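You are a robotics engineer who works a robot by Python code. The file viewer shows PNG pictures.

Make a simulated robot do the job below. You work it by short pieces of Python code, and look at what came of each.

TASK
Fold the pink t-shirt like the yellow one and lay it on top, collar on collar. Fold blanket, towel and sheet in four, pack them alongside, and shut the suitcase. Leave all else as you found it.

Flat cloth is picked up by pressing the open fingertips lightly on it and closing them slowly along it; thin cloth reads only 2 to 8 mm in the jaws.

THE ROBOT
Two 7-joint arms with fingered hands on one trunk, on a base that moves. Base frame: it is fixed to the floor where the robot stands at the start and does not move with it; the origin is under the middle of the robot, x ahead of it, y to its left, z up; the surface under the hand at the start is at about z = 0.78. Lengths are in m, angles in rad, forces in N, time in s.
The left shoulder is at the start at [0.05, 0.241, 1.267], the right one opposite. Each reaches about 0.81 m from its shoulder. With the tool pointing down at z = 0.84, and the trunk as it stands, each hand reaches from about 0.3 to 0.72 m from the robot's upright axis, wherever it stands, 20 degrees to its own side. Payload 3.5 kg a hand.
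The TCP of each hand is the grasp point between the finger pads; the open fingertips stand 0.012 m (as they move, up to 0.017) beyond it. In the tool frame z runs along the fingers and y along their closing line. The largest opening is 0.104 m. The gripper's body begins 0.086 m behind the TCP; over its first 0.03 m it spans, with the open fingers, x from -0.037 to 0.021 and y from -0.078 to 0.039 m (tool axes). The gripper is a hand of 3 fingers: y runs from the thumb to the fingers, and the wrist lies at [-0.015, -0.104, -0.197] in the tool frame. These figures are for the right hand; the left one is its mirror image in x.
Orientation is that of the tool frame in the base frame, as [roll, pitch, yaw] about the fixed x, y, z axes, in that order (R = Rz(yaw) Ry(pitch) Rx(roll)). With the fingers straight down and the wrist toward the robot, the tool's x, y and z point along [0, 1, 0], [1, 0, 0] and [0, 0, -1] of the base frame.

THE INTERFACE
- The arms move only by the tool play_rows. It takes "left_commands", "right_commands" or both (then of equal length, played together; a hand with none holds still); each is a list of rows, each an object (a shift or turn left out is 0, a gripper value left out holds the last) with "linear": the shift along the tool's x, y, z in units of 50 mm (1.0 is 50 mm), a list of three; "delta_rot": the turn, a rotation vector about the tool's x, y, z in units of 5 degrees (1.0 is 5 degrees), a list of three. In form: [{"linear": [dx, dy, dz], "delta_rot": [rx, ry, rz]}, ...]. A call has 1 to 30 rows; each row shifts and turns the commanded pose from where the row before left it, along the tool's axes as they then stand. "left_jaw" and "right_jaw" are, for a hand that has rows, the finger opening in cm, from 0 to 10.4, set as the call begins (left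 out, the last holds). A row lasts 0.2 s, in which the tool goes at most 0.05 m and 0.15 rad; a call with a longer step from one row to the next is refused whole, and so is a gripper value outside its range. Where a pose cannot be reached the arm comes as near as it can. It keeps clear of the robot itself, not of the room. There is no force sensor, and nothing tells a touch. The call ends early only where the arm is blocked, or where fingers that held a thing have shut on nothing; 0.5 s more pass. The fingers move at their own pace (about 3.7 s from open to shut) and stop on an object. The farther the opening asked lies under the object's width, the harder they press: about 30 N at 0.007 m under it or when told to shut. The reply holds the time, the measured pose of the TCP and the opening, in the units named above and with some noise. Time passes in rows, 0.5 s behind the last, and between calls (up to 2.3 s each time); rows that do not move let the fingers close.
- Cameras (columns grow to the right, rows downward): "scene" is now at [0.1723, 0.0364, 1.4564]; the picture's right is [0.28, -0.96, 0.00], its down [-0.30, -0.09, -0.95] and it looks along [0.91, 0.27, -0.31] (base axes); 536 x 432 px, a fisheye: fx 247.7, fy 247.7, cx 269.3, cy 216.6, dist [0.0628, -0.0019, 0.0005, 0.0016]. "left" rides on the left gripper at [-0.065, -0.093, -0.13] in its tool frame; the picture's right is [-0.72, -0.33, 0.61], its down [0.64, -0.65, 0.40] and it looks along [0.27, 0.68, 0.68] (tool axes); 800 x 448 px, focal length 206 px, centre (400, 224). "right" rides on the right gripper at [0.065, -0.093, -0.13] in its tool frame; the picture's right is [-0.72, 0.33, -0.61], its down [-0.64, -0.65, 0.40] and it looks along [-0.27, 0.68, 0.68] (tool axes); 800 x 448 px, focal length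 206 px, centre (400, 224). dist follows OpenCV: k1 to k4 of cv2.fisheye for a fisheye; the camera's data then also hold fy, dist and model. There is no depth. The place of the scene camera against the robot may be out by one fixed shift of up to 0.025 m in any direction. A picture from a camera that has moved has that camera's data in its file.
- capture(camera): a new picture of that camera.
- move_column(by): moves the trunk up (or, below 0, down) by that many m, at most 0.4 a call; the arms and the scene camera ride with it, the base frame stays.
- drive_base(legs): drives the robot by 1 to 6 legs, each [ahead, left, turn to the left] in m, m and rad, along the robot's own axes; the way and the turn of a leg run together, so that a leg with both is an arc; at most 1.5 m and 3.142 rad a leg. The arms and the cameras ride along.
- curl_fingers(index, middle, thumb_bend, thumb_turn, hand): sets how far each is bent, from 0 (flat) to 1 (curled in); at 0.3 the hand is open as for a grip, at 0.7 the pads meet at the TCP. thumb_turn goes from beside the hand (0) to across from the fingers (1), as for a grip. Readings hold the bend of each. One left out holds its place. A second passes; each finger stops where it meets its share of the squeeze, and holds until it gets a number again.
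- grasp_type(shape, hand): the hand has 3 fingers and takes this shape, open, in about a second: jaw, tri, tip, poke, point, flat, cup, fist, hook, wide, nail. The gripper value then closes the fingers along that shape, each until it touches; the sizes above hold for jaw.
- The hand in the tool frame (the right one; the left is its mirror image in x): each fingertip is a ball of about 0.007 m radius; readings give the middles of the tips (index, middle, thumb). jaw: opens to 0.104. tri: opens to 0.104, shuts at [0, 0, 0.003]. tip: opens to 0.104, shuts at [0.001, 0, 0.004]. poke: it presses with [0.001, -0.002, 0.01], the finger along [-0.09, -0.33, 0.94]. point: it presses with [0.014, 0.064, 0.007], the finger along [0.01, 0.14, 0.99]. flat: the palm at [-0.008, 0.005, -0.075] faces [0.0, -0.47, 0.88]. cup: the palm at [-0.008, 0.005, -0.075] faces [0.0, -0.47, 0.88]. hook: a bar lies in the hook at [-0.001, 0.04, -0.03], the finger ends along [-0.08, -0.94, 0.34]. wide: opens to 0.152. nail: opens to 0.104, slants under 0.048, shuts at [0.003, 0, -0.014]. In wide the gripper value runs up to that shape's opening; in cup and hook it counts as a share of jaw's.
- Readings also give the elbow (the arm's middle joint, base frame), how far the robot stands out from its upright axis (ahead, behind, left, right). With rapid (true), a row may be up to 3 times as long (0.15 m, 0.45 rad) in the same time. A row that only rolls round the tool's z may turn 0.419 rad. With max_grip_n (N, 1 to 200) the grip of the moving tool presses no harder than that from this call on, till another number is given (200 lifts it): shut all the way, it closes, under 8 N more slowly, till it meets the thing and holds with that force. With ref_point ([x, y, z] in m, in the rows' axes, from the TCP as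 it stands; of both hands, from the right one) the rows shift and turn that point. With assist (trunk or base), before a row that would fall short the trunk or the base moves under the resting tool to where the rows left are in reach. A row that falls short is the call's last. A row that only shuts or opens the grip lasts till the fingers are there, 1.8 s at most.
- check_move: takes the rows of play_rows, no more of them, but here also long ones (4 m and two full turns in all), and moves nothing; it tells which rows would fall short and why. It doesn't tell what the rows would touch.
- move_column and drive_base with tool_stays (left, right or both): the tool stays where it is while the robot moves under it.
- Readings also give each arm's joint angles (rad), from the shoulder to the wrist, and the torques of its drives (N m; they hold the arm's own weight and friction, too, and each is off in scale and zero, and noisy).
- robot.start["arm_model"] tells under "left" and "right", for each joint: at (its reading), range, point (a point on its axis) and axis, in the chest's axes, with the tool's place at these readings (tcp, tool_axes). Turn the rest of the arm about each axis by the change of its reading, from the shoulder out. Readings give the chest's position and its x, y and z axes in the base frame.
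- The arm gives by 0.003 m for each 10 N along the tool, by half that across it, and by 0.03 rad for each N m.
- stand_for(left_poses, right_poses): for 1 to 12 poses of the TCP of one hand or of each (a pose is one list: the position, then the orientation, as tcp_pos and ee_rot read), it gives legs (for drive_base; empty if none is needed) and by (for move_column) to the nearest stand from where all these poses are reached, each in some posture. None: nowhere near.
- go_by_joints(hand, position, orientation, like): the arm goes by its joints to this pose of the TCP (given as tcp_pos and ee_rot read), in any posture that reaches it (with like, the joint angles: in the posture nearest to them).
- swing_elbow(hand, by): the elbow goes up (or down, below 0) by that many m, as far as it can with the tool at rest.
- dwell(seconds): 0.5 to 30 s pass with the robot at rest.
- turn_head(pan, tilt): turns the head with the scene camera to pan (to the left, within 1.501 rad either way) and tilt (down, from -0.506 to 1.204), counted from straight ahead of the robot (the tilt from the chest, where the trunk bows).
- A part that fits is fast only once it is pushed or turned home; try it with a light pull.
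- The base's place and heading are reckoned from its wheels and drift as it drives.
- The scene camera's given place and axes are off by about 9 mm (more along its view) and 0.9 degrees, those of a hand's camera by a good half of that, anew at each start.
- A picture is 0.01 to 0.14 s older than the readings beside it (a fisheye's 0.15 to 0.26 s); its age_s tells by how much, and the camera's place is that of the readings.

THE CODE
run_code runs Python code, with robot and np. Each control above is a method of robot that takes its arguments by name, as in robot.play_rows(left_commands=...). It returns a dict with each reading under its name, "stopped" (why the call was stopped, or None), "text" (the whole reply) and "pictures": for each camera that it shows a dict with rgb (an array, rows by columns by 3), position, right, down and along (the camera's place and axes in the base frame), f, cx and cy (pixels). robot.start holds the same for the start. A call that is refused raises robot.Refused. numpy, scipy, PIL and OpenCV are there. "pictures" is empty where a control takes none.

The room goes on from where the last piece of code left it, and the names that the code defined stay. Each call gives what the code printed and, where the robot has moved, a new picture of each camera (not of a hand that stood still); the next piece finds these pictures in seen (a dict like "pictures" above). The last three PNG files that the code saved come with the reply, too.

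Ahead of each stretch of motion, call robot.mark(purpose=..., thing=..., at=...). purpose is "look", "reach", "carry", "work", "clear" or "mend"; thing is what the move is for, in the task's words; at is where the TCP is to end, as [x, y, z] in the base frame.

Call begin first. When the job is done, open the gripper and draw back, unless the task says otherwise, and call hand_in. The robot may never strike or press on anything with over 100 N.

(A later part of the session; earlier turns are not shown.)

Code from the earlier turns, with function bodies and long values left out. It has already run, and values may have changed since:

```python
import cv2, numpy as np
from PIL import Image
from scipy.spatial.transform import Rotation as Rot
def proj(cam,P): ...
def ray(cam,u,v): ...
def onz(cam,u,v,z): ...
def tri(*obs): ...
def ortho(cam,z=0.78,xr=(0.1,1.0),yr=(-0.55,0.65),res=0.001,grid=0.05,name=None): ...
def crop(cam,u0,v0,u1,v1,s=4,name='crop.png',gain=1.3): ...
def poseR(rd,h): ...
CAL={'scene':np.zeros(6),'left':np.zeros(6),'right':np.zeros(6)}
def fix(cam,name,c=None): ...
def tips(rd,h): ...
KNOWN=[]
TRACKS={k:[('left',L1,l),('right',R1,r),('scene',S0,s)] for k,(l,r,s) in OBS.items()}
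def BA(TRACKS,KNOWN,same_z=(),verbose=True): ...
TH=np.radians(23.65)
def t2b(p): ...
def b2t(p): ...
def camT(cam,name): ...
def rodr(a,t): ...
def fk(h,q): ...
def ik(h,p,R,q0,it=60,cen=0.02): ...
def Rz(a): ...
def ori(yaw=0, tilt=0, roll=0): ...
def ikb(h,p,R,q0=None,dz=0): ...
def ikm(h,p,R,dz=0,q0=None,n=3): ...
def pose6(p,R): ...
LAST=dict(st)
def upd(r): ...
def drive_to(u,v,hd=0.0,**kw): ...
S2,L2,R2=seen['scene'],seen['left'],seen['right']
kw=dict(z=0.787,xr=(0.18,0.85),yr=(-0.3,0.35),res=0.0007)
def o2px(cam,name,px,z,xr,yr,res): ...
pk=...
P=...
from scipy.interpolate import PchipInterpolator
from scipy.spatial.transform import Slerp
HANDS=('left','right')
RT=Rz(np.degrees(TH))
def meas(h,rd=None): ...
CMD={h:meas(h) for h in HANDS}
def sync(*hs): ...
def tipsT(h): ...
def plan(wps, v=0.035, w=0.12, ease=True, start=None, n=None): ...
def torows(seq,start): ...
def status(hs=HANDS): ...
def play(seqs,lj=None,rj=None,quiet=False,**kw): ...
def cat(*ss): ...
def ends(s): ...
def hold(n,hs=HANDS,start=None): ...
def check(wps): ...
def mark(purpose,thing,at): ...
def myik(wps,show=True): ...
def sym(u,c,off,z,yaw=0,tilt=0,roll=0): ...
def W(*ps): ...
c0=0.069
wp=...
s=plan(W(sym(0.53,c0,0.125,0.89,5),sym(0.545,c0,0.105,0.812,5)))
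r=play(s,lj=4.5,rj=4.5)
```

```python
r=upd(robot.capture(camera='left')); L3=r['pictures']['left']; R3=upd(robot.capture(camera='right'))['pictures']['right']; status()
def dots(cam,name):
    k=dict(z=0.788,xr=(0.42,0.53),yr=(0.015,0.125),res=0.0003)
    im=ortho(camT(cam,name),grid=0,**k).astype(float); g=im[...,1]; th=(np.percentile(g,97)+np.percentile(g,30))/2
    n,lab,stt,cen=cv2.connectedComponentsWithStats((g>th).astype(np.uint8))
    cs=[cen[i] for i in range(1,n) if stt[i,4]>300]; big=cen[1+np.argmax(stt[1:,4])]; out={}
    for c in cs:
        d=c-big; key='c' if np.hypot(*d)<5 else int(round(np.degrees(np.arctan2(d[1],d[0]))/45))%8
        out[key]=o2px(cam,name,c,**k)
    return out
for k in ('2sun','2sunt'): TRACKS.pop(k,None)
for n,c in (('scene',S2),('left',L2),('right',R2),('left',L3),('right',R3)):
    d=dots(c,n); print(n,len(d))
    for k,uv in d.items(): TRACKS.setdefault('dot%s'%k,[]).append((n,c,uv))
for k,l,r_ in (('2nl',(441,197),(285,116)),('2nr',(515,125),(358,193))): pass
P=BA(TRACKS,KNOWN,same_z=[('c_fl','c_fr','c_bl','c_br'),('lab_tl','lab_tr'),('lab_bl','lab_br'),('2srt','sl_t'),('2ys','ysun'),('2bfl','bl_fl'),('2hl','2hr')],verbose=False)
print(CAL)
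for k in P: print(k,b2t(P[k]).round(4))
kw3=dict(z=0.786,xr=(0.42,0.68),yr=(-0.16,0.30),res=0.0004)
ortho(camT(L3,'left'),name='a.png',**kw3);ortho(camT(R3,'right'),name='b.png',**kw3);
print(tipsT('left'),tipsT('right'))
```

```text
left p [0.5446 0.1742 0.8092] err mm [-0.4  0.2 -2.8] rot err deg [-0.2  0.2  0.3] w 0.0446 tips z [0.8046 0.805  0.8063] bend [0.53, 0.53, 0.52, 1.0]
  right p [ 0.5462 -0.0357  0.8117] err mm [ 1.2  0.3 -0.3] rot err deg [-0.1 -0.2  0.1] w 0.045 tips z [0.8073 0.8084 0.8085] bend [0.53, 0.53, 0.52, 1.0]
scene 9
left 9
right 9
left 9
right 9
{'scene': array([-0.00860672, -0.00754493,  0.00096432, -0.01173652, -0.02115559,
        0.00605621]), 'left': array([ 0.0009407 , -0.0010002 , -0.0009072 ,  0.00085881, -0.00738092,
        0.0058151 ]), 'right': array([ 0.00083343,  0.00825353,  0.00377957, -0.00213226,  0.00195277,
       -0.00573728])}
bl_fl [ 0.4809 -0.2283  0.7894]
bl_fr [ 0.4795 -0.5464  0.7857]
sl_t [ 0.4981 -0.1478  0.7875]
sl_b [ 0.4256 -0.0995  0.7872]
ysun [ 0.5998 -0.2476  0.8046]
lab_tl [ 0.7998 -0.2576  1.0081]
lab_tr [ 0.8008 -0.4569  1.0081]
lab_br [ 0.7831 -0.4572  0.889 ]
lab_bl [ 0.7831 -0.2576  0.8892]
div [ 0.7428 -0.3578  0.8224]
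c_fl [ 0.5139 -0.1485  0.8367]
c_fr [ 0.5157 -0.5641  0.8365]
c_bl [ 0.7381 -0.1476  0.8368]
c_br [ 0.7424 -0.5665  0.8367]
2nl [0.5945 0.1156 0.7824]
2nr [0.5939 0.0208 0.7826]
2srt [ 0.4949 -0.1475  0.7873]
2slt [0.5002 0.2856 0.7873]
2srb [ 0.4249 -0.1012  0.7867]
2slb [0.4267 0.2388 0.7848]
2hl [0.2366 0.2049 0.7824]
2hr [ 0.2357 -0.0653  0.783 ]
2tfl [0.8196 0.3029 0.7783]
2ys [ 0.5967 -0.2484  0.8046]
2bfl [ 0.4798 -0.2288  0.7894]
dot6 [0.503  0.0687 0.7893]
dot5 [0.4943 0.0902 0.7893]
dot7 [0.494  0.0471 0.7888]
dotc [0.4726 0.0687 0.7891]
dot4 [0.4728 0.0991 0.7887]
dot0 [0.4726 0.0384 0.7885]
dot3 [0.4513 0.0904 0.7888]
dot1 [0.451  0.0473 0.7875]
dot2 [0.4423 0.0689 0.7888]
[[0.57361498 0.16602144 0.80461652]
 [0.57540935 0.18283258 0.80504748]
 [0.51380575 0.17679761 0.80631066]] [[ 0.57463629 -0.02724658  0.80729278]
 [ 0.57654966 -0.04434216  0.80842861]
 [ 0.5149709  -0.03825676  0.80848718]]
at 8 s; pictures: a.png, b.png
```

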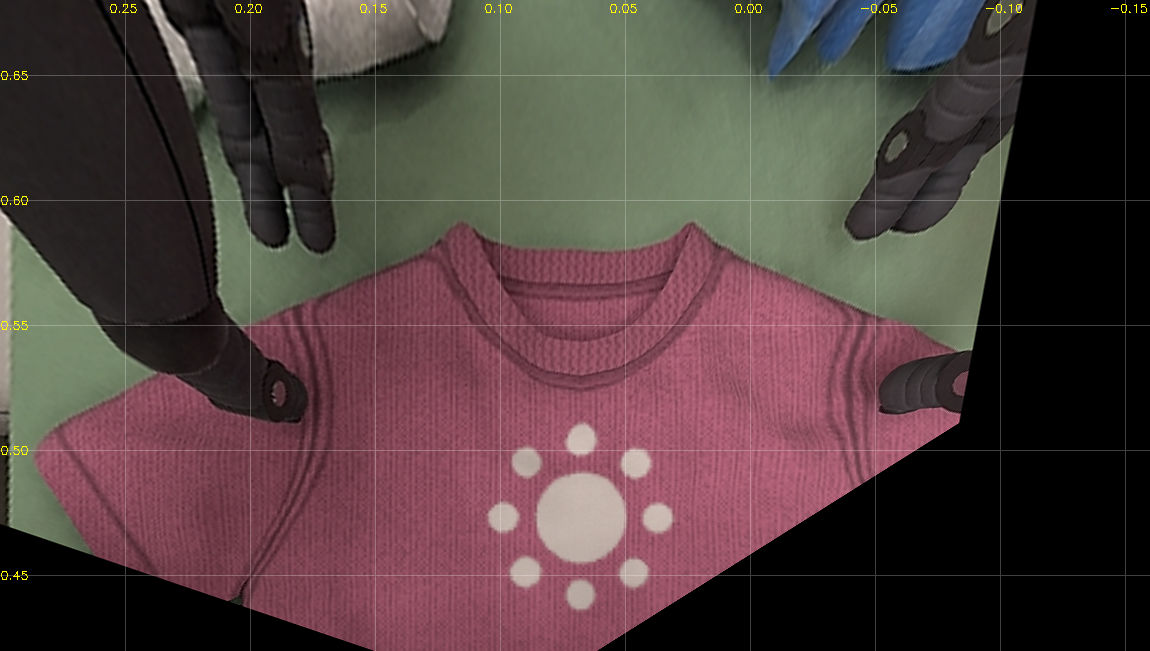

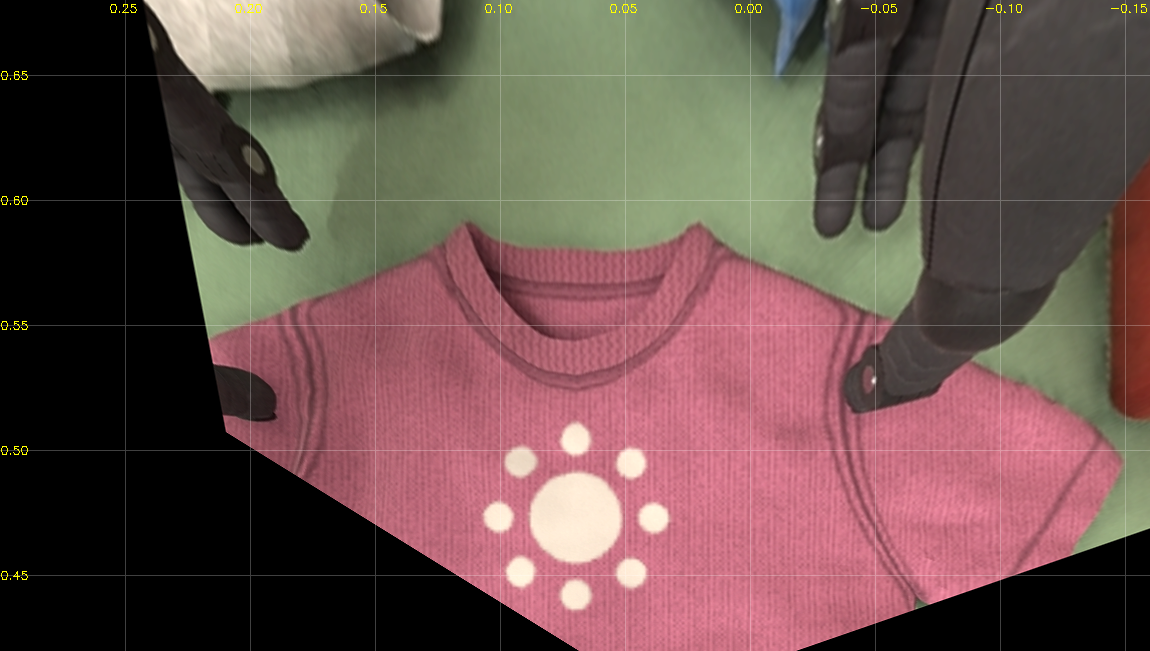

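```python
sync()
def down_to(z,hs=HANDS,v=0.008,**kw):
    zz=z if isinstance(z,dict) else {h:z for h in hs}
    return play(plan({h:[(np.r_[CMD[h][0][:2],zz[h]],CMD[h][1])] for h in zz},v=v,ease=False),**kw)
def tq(hs=HANDS):
    for h in hs: print('   tq',h,LAST[h+'_joint torques'])
tq()
down_to(0.7945); tq()
down_to(0.7905); tq()
```

```text
tq left [13.23, -0.54, 3.61, 2.77, -0.45, 0.59, 0.15]
   tq right [12.7, -0.39, 4.42, 3.26, -0.48, -0.28, 0.22]
t 9.0 rows 3
  left p [0.5442 0.1745 0.7951] err mm [-0.4  0.4  0.6] rot err deg [ 0.   0.1 -0. ] w 0.0446 tips z [0.7905 0.7909 0.7923] bend [0.53, 0.53, 0.52, 1.0]
  right p [ 0.5461 -0.0361  0.7944] err mm [-0.1 -0.4 -0.1] rot err deg [ 0. -0. -0.] w 0.045 tips z [0.79   0.7911 0.7912] bend [0.53, 0.53, 0.52, 1.0]
   tq left [13.2, 0.04, 3.89, 2.79, -0.43, 0.62, 0.14]
   tq right [13.1, -0.75, 4.1, 3.29, -0.42, -0.25, 0.19]
t 9.6 rows 1
  left p [0.5443 0.174  0.7926] err mm [-0.3 -0.2  2.1] rot err deg [0. 0. 0.] w 0.0446 tips z [0.788  0.7884 0.7897] bend [0.53, 0.53, 0.52, 1.0]
  right p [ 0.546  -0.036   0.7924] err mm [-0.1 -0.3  1.9] rot err deg [-0.   0.1 -0. ] w 0.0446 tips z [0.7879 0.7891 0.7892] bend [0.53, 0.53, 0.52, 1.0]
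   tq left [12.79, -0.98, 2.99, 1.78, -0.2, 0.39, 0.07]
   tq right [12.11, -1.35, 3.22, 2.31, -0.07, -0.1, 0.07]
at 10 s; pictures: scene, right, left
```

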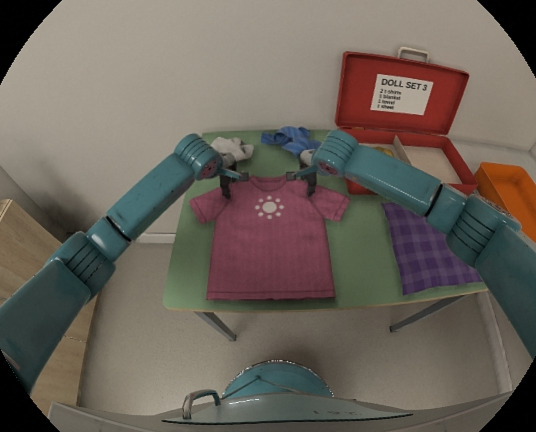

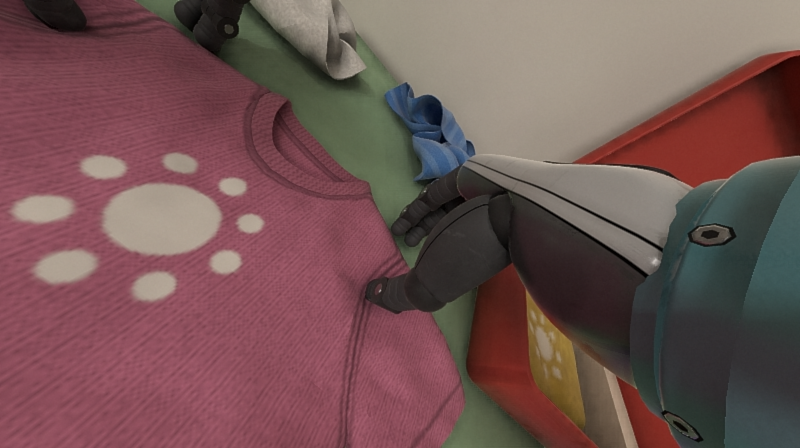

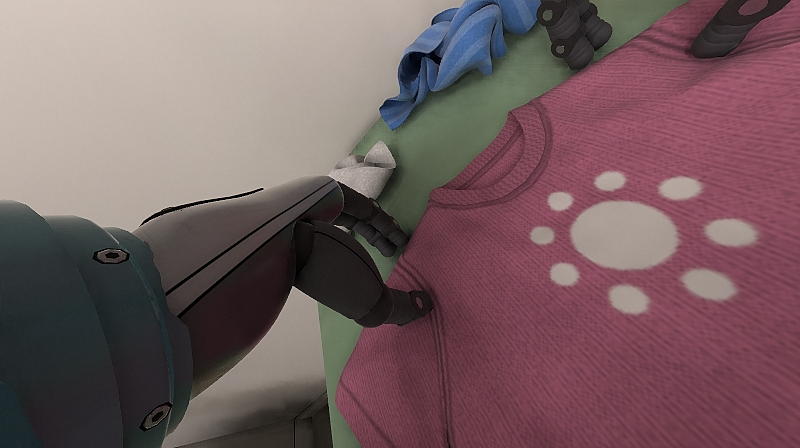

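```python
play(hold(8),lj=0,rj=0); tq()
Lg=robot.capture(camera='left')['pictures']['left']; Rg=robot.capture(camera='right')['pictures']['right']
Image.fromarray(np.hstack([crop(Lg,320,170,520,370,s=3,gain=1.6),crop(Rg,280,170,480,370,s=3)])).save('a.png')
```

```text
t 13.5 rows 8
  left p [0.5441 0.1736 0.793 ] err mm [-0.5 -0.6  2.5] rot err deg [-0.1  0.   0. ] w 0.0 tips z [0.7899 0.7893 0.7908] bend [0.71, 0.72, 0.7, 1.0]
  right p [ 0.5461 -0.0349  0.7929] err mm [-0.1  0.8  2.4] rot err deg [ 0.1 -0.1  0. ] w 0.0 tips z [0.7883 0.7888 0.7899] bend [0.7, 0.71, 0.7, 1.0]
   tq left [11.95, 0.46, 2.95, 1.37, -0.4, 0.09, 0.03]
   tq right [11.42, 0.45, 2.97, 2.15, -0.4, 0.17, 0.09]
at 14 s; pictures: scene, right, left, crop.png, a.png
```

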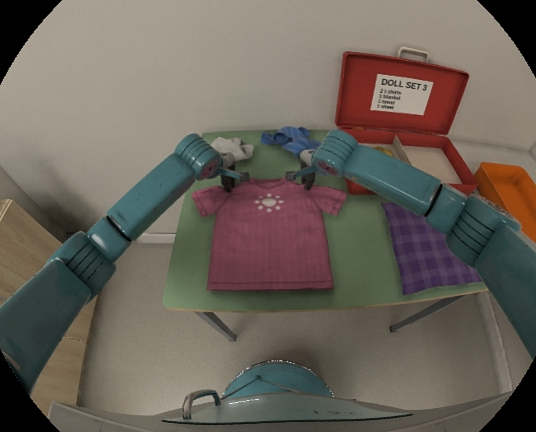

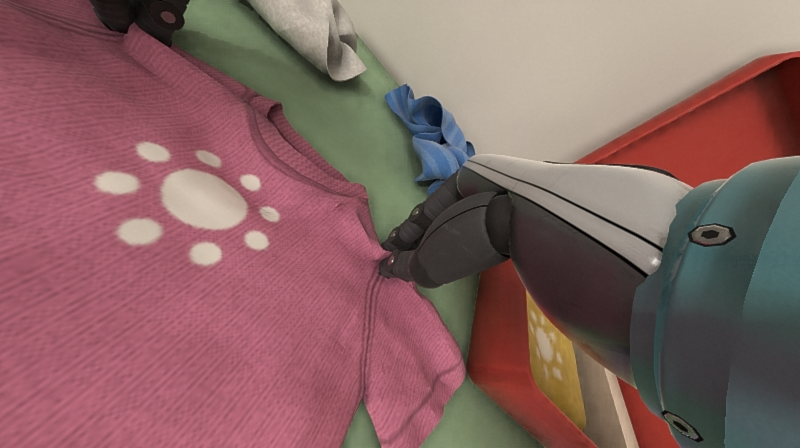

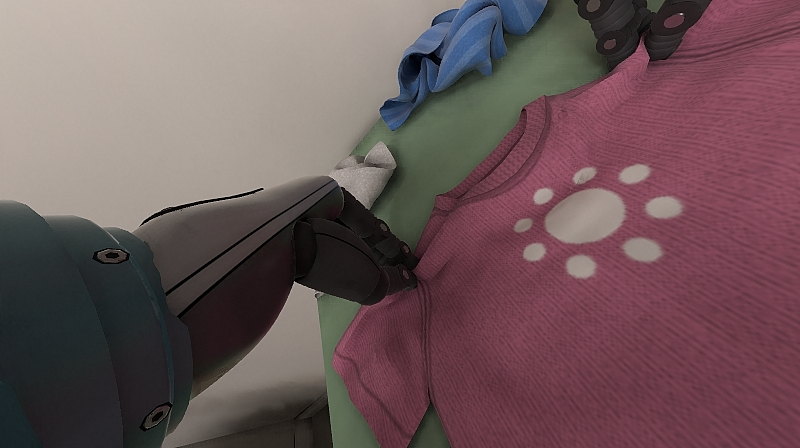

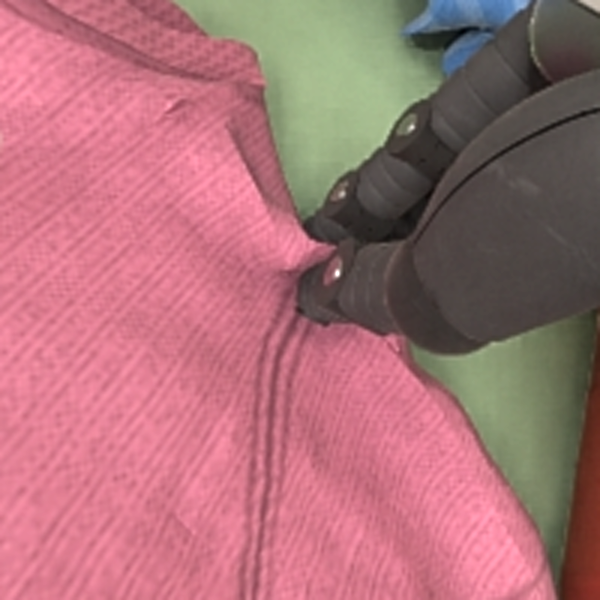

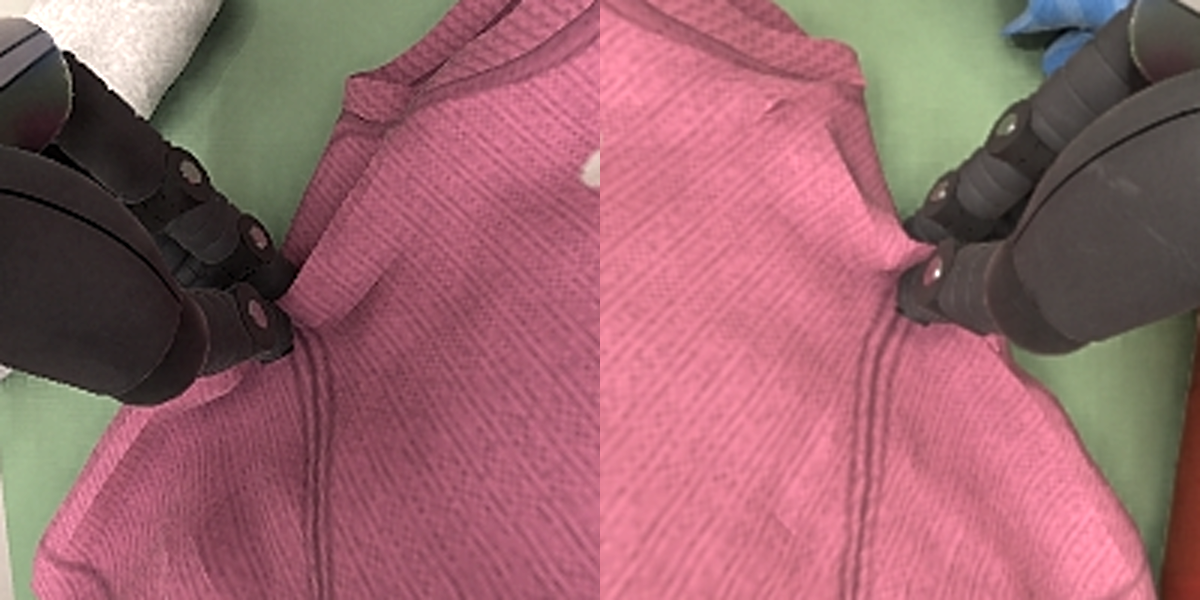

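```python
mark('work','pink t-shirt, turn face down',[0.585,0.055,1.10])
s=plan(W(sym(0.545,c0,0.105,0.84,5),sym(0.555,0.066,0.105,0.95,5,5),sym(0.59,0.055,0.105,1.10,5,10)),v=0.025)
play(s);
```

```text
t 17.4 rows 15
  left p [0.5903 0.1587 1.1011] err mm [ 0.3 -1.3  1.1] rot err deg [ 0.3 -0.  -0.1] w 0.0 tips z [1.0977 1.0971 1.0973] bend [0.71, 0.71, 0.7, 1.0]
  right p [ 0.5903 -0.051   1.1001] err mm [ 0.3 -1.   0.1] rot err deg [-0.   0.3  0.1] w 0.0 tips z [1.0959 1.0962 1.0957] bend [0.7, 0.71, 0.7, 1.0]
at 17 s; pictures: scene, right, left
```

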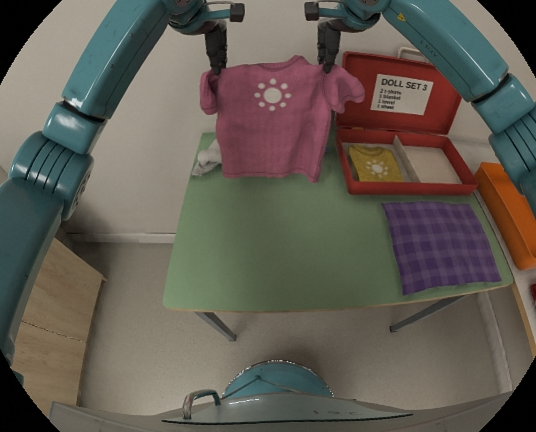

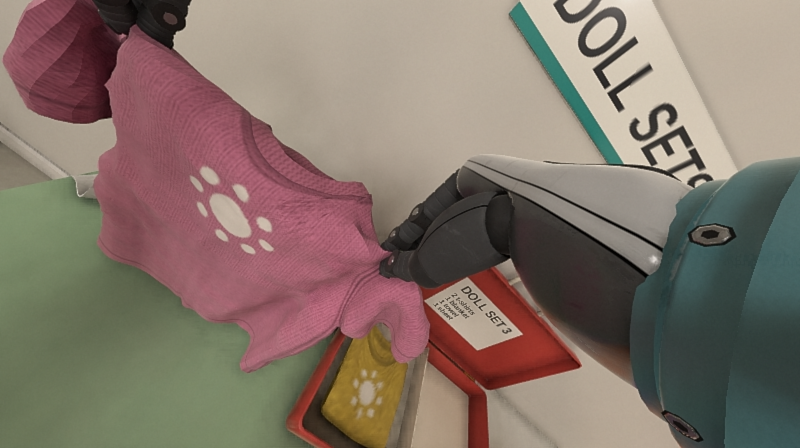

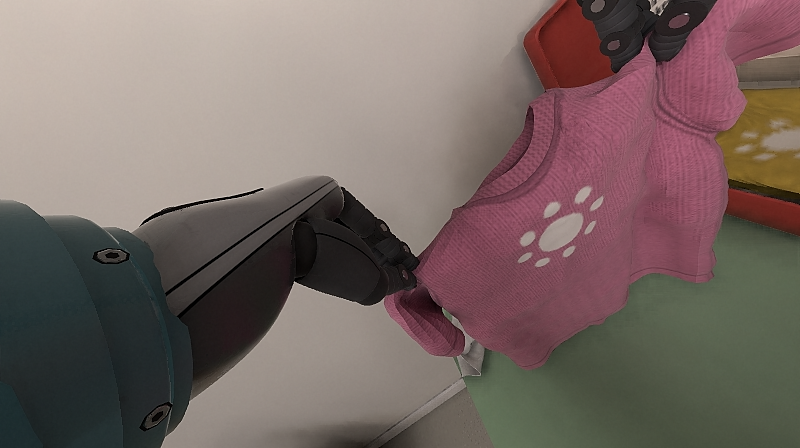

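```python
def cams(): return [camT(robot.capture(camera=n)['pictures'][n],n) for n in ('scene','left','right')]
S,L,R=cams()
print(tri((S,316,181),(L,713,280),(R,247,371)))
print(tri((S,224,178),(L,535,366),(R,105,255)))
crop(S,180,30,390,200,s=5,name='a.png');
```

```text
(array([ 0.53265761, -0.05177213,  0.81519097]), [0.0014, 0.0035, 0.0022])
(array([0.55507729, 0.1793617 , 0.80647699]), [0.0121, 0.0051, 0.0073])
at 19 s; pictures: a.png
```

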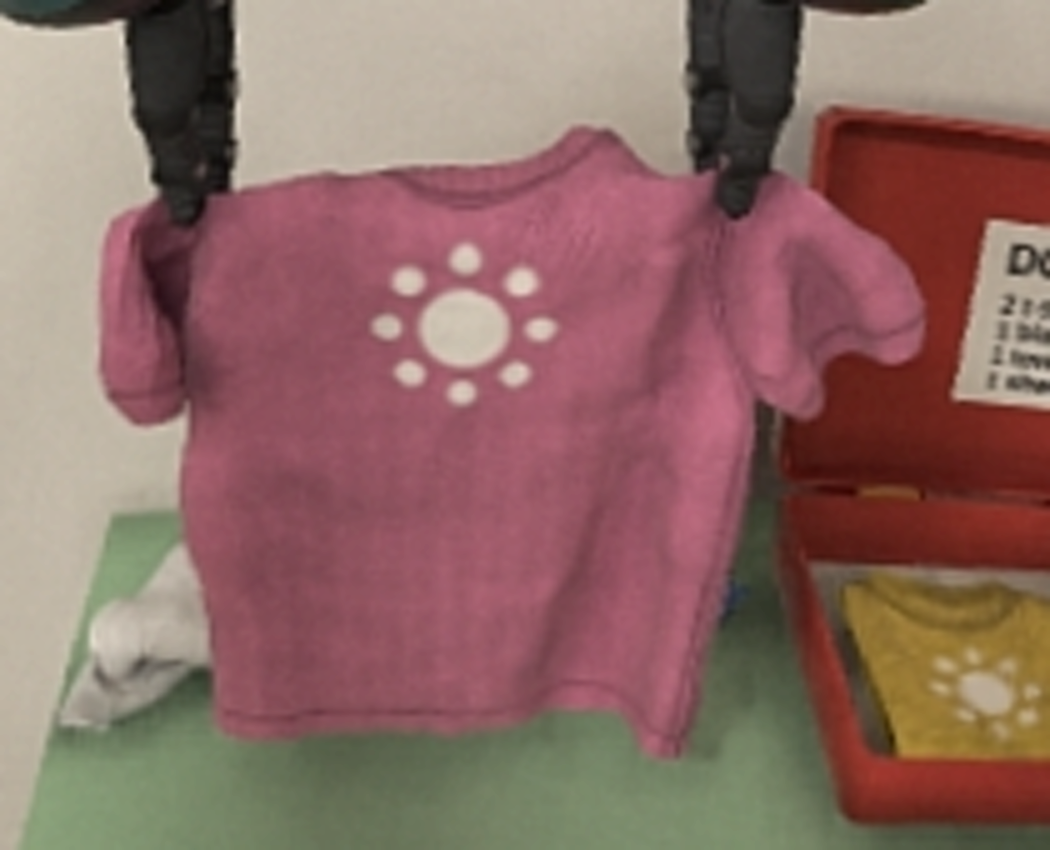

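```python
c1=0.05
mark('work','pink t-shirt, turn face down',[0.30,c1,0.80])
s1=plan(W(sym(0.64,c1,0.105,1.10,3,15)),v=0.02)
s2=plan(W(sym(0.615,c1,0.105,1.062,3,12),sym(0.53,c1,0.105,1.03,4,10),sym(0.44,c1,0.105,0.96,5,8),sym(0.36,c1,0.106,0.875,6,5)),v=0.025,start=ends(s1))
play(cat(s1,s2));
```

```text
t 24.5 rows 23
  left p [0.3599 0.156  0.8761] err mm [-0.1  0.   1.1] rot err deg [ 0.2 -0.   0.1] w 0.0 tips z [0.8739 0.8717 0.8731] bend [0.72, 0.71, 0.7, 1.0]
  right p [ 0.3596 -0.0558  0.8745] err mm [-0.4  0.2 -0.5] rot err deg [0.3 0.2 0.1] w 0.0 tips z [0.8701 0.8704 0.8708] bend [0.7, 0.71, 0.7, 1.0]
at 24 s; pictures: scene, right, left
```

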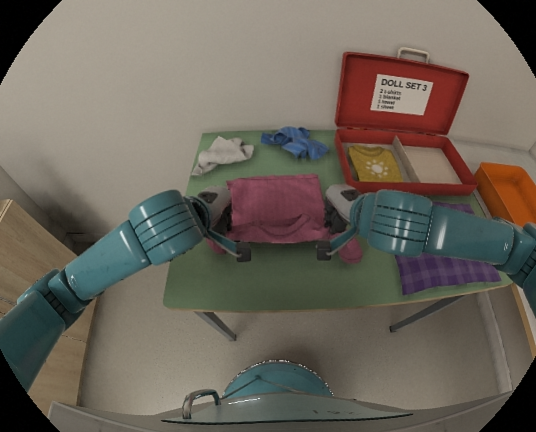

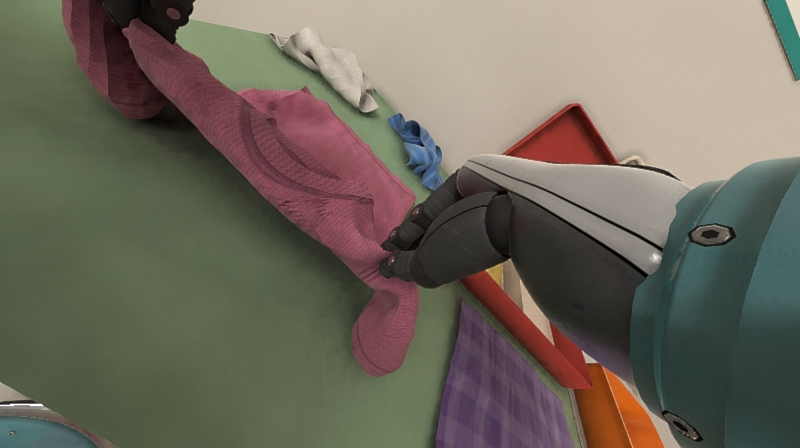

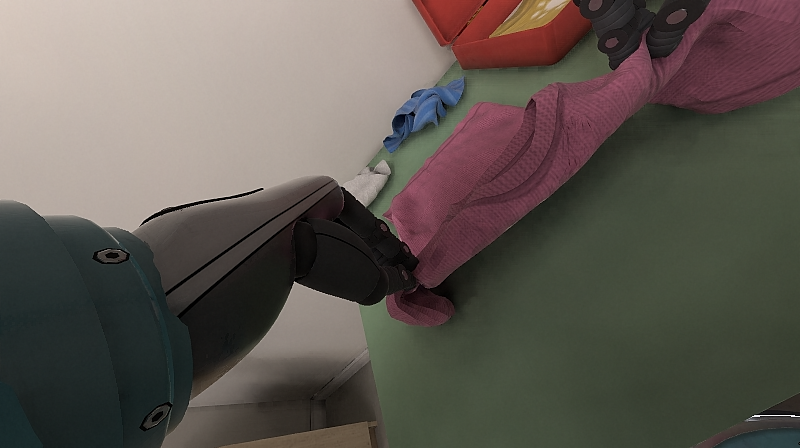

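```python
S,L,R=cams()
crop(S,180,150,390,290,s=5,name='a.png');crop(L,350,60,800,350,s=2.5,name='b.png',gain=1.6);crop(R,40,0,490,400,s=2.5,name='c.png');
print(tri((S,352,262),(R,375,376)),tri((S,220,253),(L,440,324),(R,140,118)))
print(onz(S,228,181,0.785),onz(S,318,175,0.785))
```

```text
(array([ 0.29042099, -0.09485333,  0.84718012]), [0.0023, 0.0023]) (array([0.36019286, 0.19499445, 0.75905507]), [0.0052, 0.0081, 0.0052])
[0.56882699 0.18519582 0.785     ] [ 0.58622279 -0.06931683  0.785     ]
at 24 s; pictures: a.png, b.png, c.png
```

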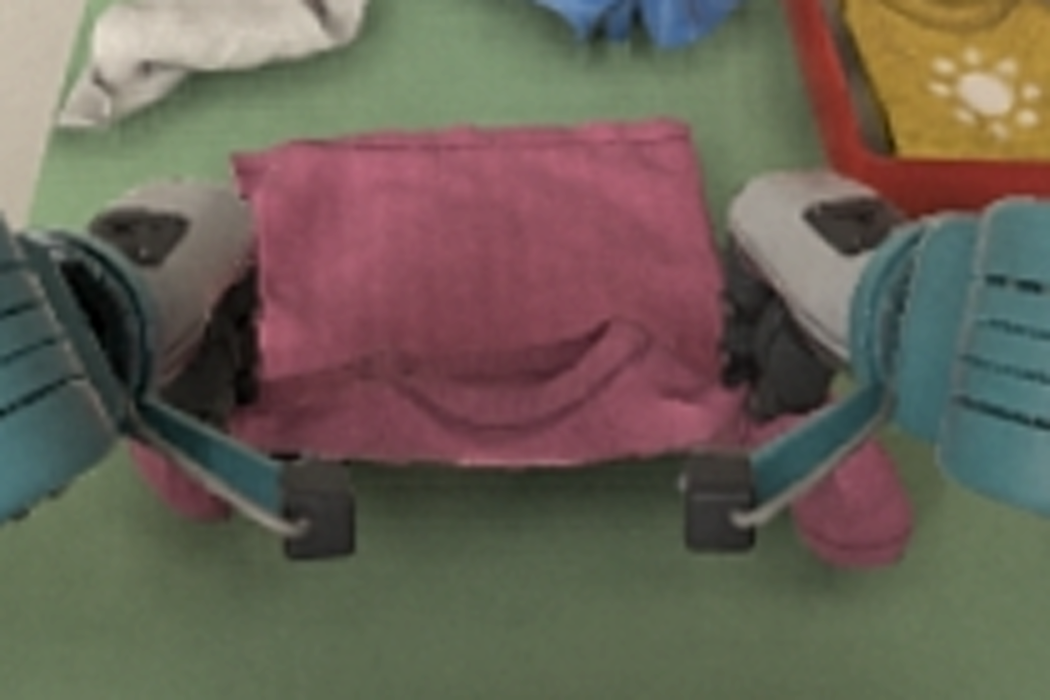

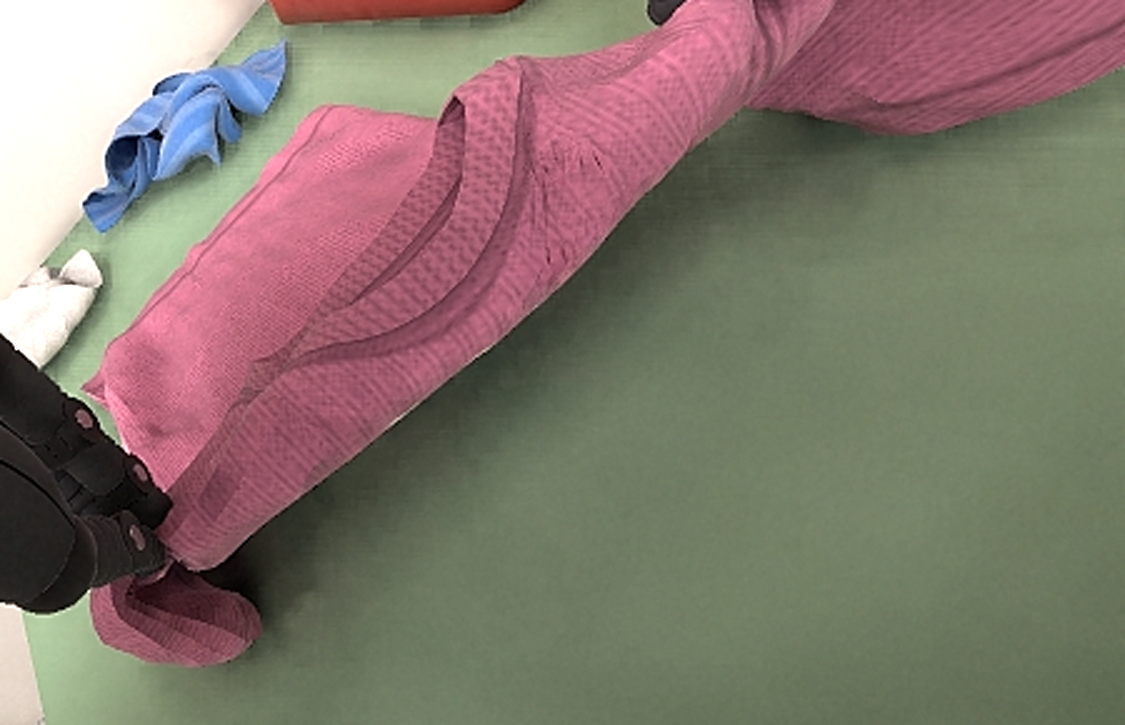

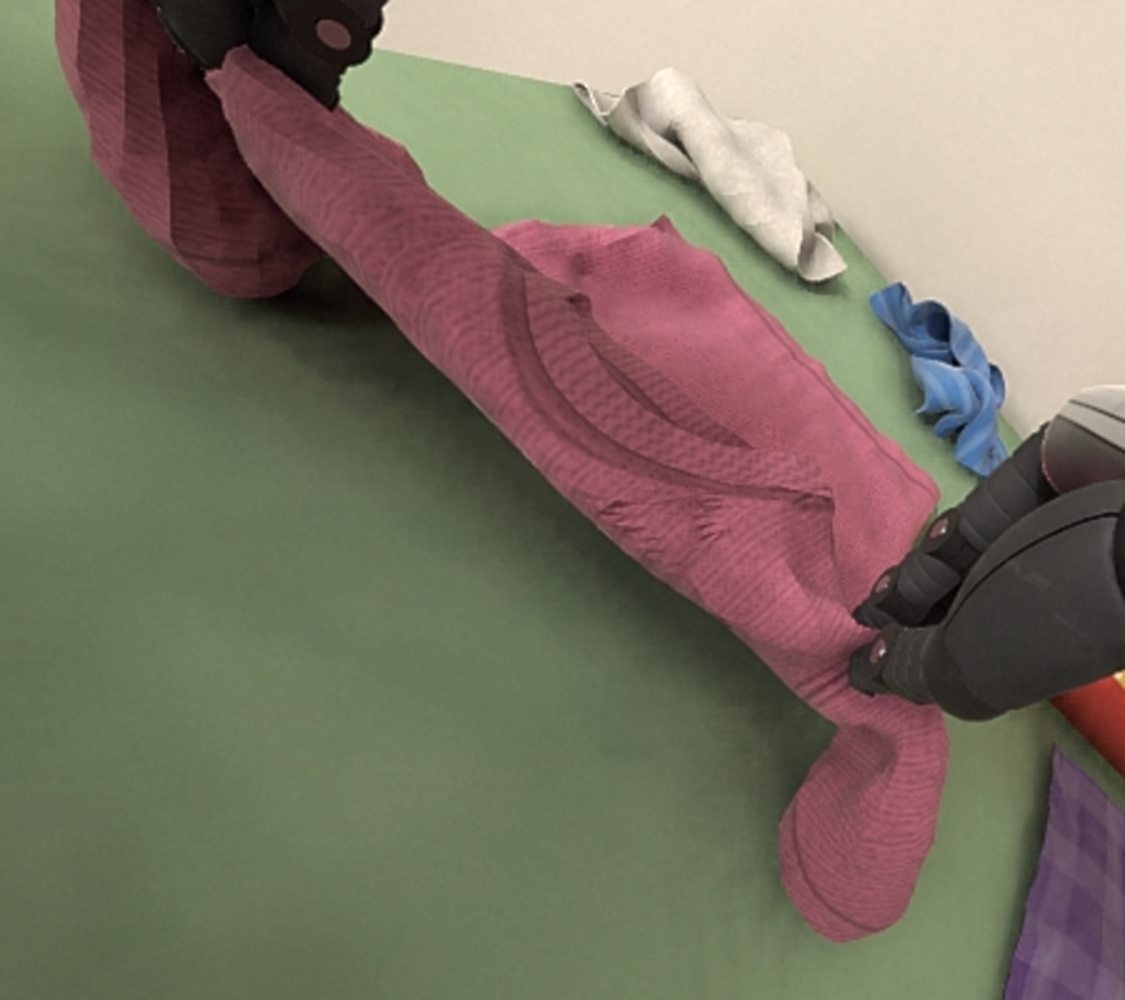

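```python
mark('work','pink t-shirt, turn face down',[0.30,0.035,0.80])
s=plan(W(sym(0.34,0.022,0.106,0.85,6,8),sym(0.32,0.012,0.107,0.822,7,10),sym(0.30,0.03,0.108,0.803,8,10)),v=0.015)
play(s)
S,L,R=cams()
crop(S,160,150,390,320,s=5,name='a.png');
```

```text
t 26.4 rows 10
  left p [0.3253 0.1205 0.8288] err mm [ 25.3 -17.5  25.8] rot err deg [0.4 0.6 1. ] w 0.0 tips z [0.8265 0.8247 0.8251] bend [0.72, 0.71, 0.7, 1.0]
  right p [ 0.3332 -0.0885  0.84  ] err mm [ 33.2 -10.5  37. ] rot err deg [-0.2  1.8 -2. ] w 0.0 tips z [0.8357 0.8361 0.8358] bend [0.7, 0.71, 0.7, 1.0]
at 27 s; pictures: scene, right, left, a.png
```

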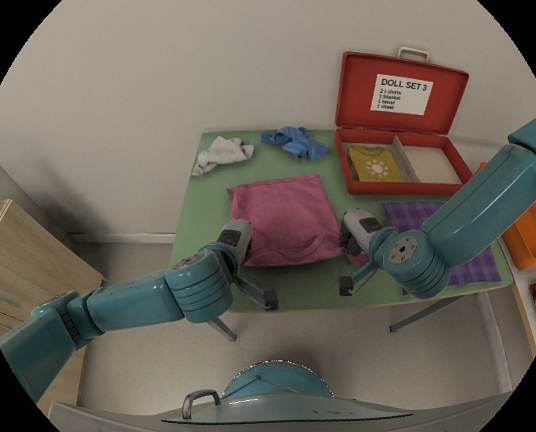

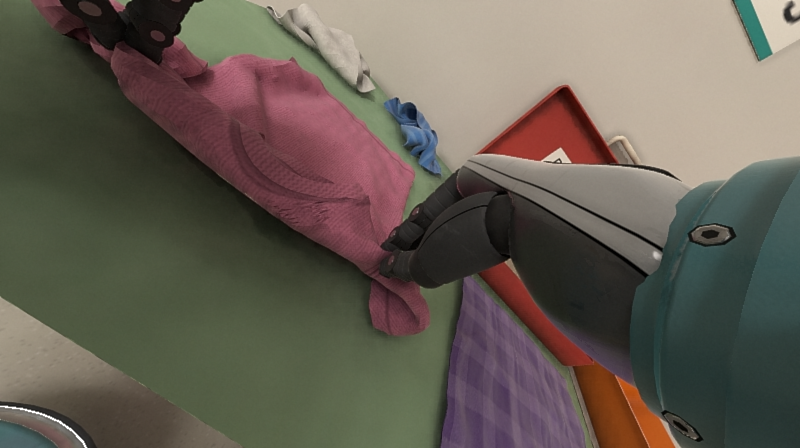

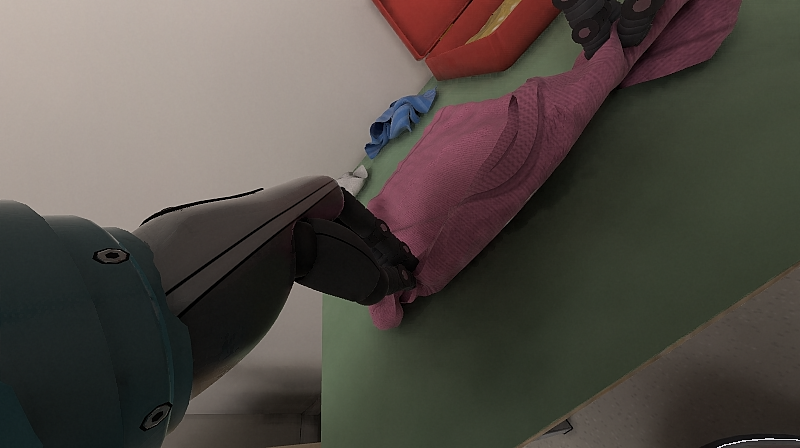

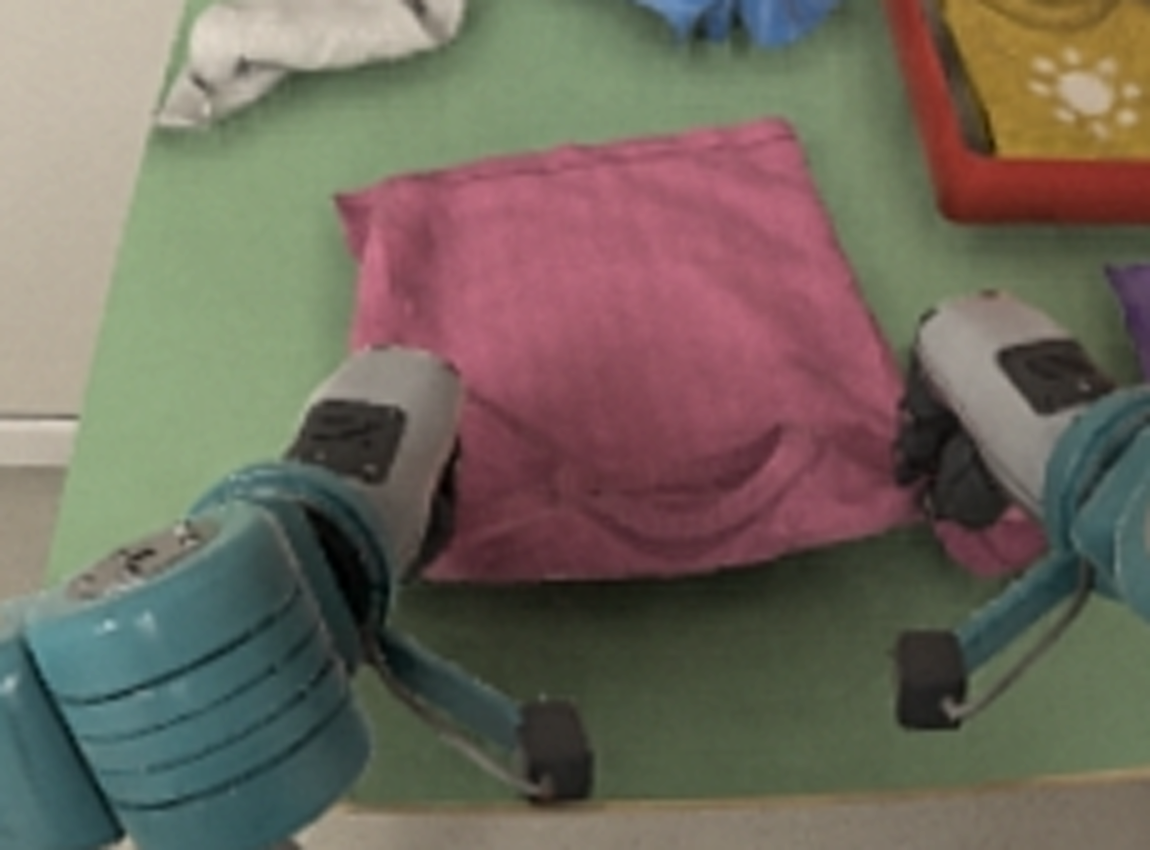

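```python
print(LAST['left_joint angles'],LAST['right_joint angles'],b2t(LAST['right_elbow']))
sync()
for tl,yw in ((0,8),(-8,8),(-15,8),(-10,0)):
    wp=W(sym(0.32,0.015,0.106,0.822,yw,tl/2),sym(0.30,0.03,0.108,0.803,yw,tl)); print(tl,yw); myik(wp); check(wp)
```

```text
[0.684, 0.499, -1.178, 2.272, -0.056, -1.637, 1.138] [2.032, 0.426, -2.562, 2.363, -2.862, 1.22, -0.801] [ 0.25658822 -0.29904596  1.227     ]
0 8
left [0.32  0.121 0.822] e 0.000 mg 0.29 [ 0.72  0.47 -1.11  2.22  0.16 -1.69  1.09] elbow [0.15 0.41 0.94]
left [0.3   0.138 0.803] e 0.000 mg 0.24 [ 0.65  0.55 -1.14  2.27  0.11 -1.64  1.11] elbow [0.13 0.43 0.93]
right [ 0.32  -0.091  0.822] e 0.000 mg 0.14 [ 1.76  0.7  -2.22  2.32 -2.72  1.2  -1.28] elbow [ 0.23 -0.37  1.16]
right [ 0.3   -0.078  0.803] e 0.000 mg 0.07 [ 1.68  0.64 -2.23  2.33 -2.79  1.28 -1.21] elbow [ 0.23 -0.35  1.13]
every row is in reach
left fingertips at the last pose, as now bent (base frame): [[0.219, 0.24, 0.802], [0.218, 0.259, 0.799], [0.21, 0.248, 0.8]]
right fingertips at the last pose, as now bent (base frame): [[0.305, 0.055, 0.799], [0.314, 0.04, 0.799], [0.3, 0.043, 0.8]]
-8 8
left [0.32  0.121 0.822] e 0.000 mg 0.32 [ 0.84  0.5  -1.19  2.19  0.31 -1.69  1.17] elbow [0.17 0.41 0.96]
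left [0.3   0.138 0.803] e 0.000 mg 0.31 [ 0.8   0.55 -1.19  2.21  0.35 -1.67  1.17] elbow [0.16 0.43 0.96]
right [ 0.32  -0.091  0.822] e 0.000 mg 0.23 [ 1.8   0.68 -2.22  2.28 -2.6   1.15 -1.33] elbow [ 0.23 -0.36  1.17]
right [ 0.3   -0.078  0.803] e 0.000 mg 0.25 [ 1.75  0.62 -2.21  2.26 -2.55  1.16 -1.31] elbow [ 0.24 -0.35  1.15]
every row is in reach
left fingertips at the last pose, as now bent (base frame): [[0.219, 0.24, 0.802], [0.218, 0.258, 0.799], [0.21, 0.248, 0.802]]
right fingertips at the last pose, as now bent (base frame): [[0.305, 0.055, 0.799], [0.314, 0.04, 0.799], [0.299, 0.043, 0.802]]
-15 8
left [0.32  0.121 0.822] e 0.000 mg 0.32 [ 0.92  0.5  -1.22  2.15  0.42 -1.68  1.2 ] elbow [0.19 0.41 0.97]
left [0.3   0.138 0.803] e 0.000 mg 0.34 [ 0.91  0.55 -1.22  2.13  0.55 -1.67  1.2 ] elbow [0.18 0.43 0.97]
right [ 0.32  -0.091  0.822] e 0.000 mg 0.27 [ 1.83  0.67 -2.22  2.25 -2.49  1.1  -1.38] elbow [ 0.23 -0.36  1.17]
right [ 0.3   -0.078  0.803] e 0.000 mg 0.33 [ 1.8   0.59 -2.22  2.18 -2.34  1.07 -1.41] elbow [ 0.24 -0.34  1.17]
every row is in reach
left fingertips at the last pose, as now bent (base frame): [[0.219, 0.24, 0.802], [0.217, 0.258, 0.799], [0.209, 0.248, 0.803]]
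right fingertips at the last pose, as now bent (base frame): [[0.304, 0.054, 0.799], [0.313, 0.04, 0.799], [0.299, 0.043, 0.803]]
-10 0
left [0.32  0.121 0.822] e 0.000 mg 0.27 [ 1.    0.49 -1.34  2.16  0.39 -1.74  1.43] elbow [0.2  0.41 0.98]
left [0.3   0.138 0.803] e 0.000 mg 0.33 [ 1.04  0.57 -1.42  2.18  0.48 -1.67  1.49] elbow [0.2  0.43 1.  ]
right [ 0.32  -0.091  0.822] e 0.000 mg 0.24 [ 1.81  0.63 -2.22  2.27 -2.53  1.22 -1.19] elbow [ 0.24 -0.35  1.17]
right [ 0.3   -0.078  0.803] e 0.000 mg 0.28 [ 1.76  0.58 -2.21  2.24 -2.47  1.21 -1.19] elbow [ 0.25 -0.33  1.16]
every row is in reach
left fingertips at the last pose, as now bent (base frame): [[0.22, 0.24, 0.802], [0.216, 0.258, 0.799], [0.209, 0.246, 0.802]]
right fingertips at the last pose, as now bent (base frame): [[0.305, 0.055, 0.799], [0.312, 0.039, 0.799], [0.299, 0.044, 0.802]]
at 27 s; pictures: scene
```

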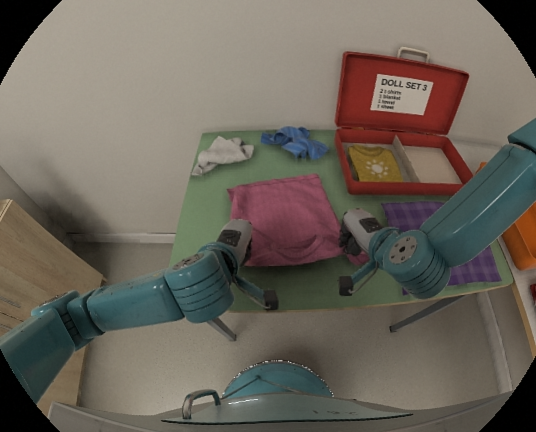

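```python
def precheck(seqs):
    N=len(next(iter(seqs.values()))); idx=np.unique(np.linspace(0,N-1,min(N,30)).round().astype(int))
    t=robot.check_move(**{h+'_commands':torows([s[i] for i in idx],CMD[h]) for h,s in seqs.items()})['text']
    return 'every row is in reach' in t,t
def go(seqs,lj=None,rj=None,tol=0.008,force=False,**kw):
    ok,t=precheck(seqs)
    if not ok:
        print(t)
        if not force: raise RuntimeError('not in reach; nothing moved')
    N=len(next(iter(seqs.values()))); nc=int(np.ceil(N/30)); b=np.linspace(0,N,nc+1).round().astype(int)
    for i in range(nc):
        r=play({h:s[b[i]:b[i+1]] for h,s in seqs.items()},lj if i==0 else None,rj if i==0 else None,quiet=True,**kw)
        if any(np.linalg.norm(meas(h)[0]-CMD[h][0])>tol for h in seqs):
            print(r['text']); status(list(seqs)); sync(*seqs); raise RuntimeError('fell short')
    print('t',LAST['time_s'],'rows',N); status(list(seqs)); return r
go(plan(W(sym(0.315,0.015,0.106,0.82,7,2),sym(0.295,0.03,0.108,0.799,8,-5)),v=0.015))
mark('clear','pink t-shirt',[0.295,0.03,0.80])
go(hold(5),lj=3.5,rj=3.5)
S,L,R=cams()
crop(S,160,150,390,320,s=5,name='a.png');
```

```text
t 28.8 rows 7
  left p [0.295  0.1373 0.7994] err mm [ 0.  -0.7  0.4] rot err deg [-0.1  0.2  0.1] w 0.0 tips z [0.7976 0.7944 0.7981] bend [0.72, 0.71, 0.7, 1.0]
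  right p [ 0.2952 -0.0777  0.7993] err mm [0.2 0.3 0.3] rot err deg [-0.1  0.  -0.1] w 0.0 tips z [0.7945 0.7952 0.797 ] bend [0.7, 0.71, 0.7, 1.0]
t 30.6 rows 5
  left p [0.2951 0.1377 0.7993] err mm [ 0.1 -0.3  0.3] rot err deg [-0.1  0.1  0.1] w 0.0338 tips z [0.7934 0.7931 0.7981] bend [0.56, 0.56, 0.57, 1.0]
  right p [ 0.2952 -0.0784  0.7997] err mm [ 0.2 -0.4  0.7] rot err deg [-0.2 -0.1 -0.1] w 0.0371 tips z [0.7939 0.794  0.7995] bend [0.56, 0.57, 0.55, 1.0]
at 31 s; pictures: scene, right, left, a.png
```

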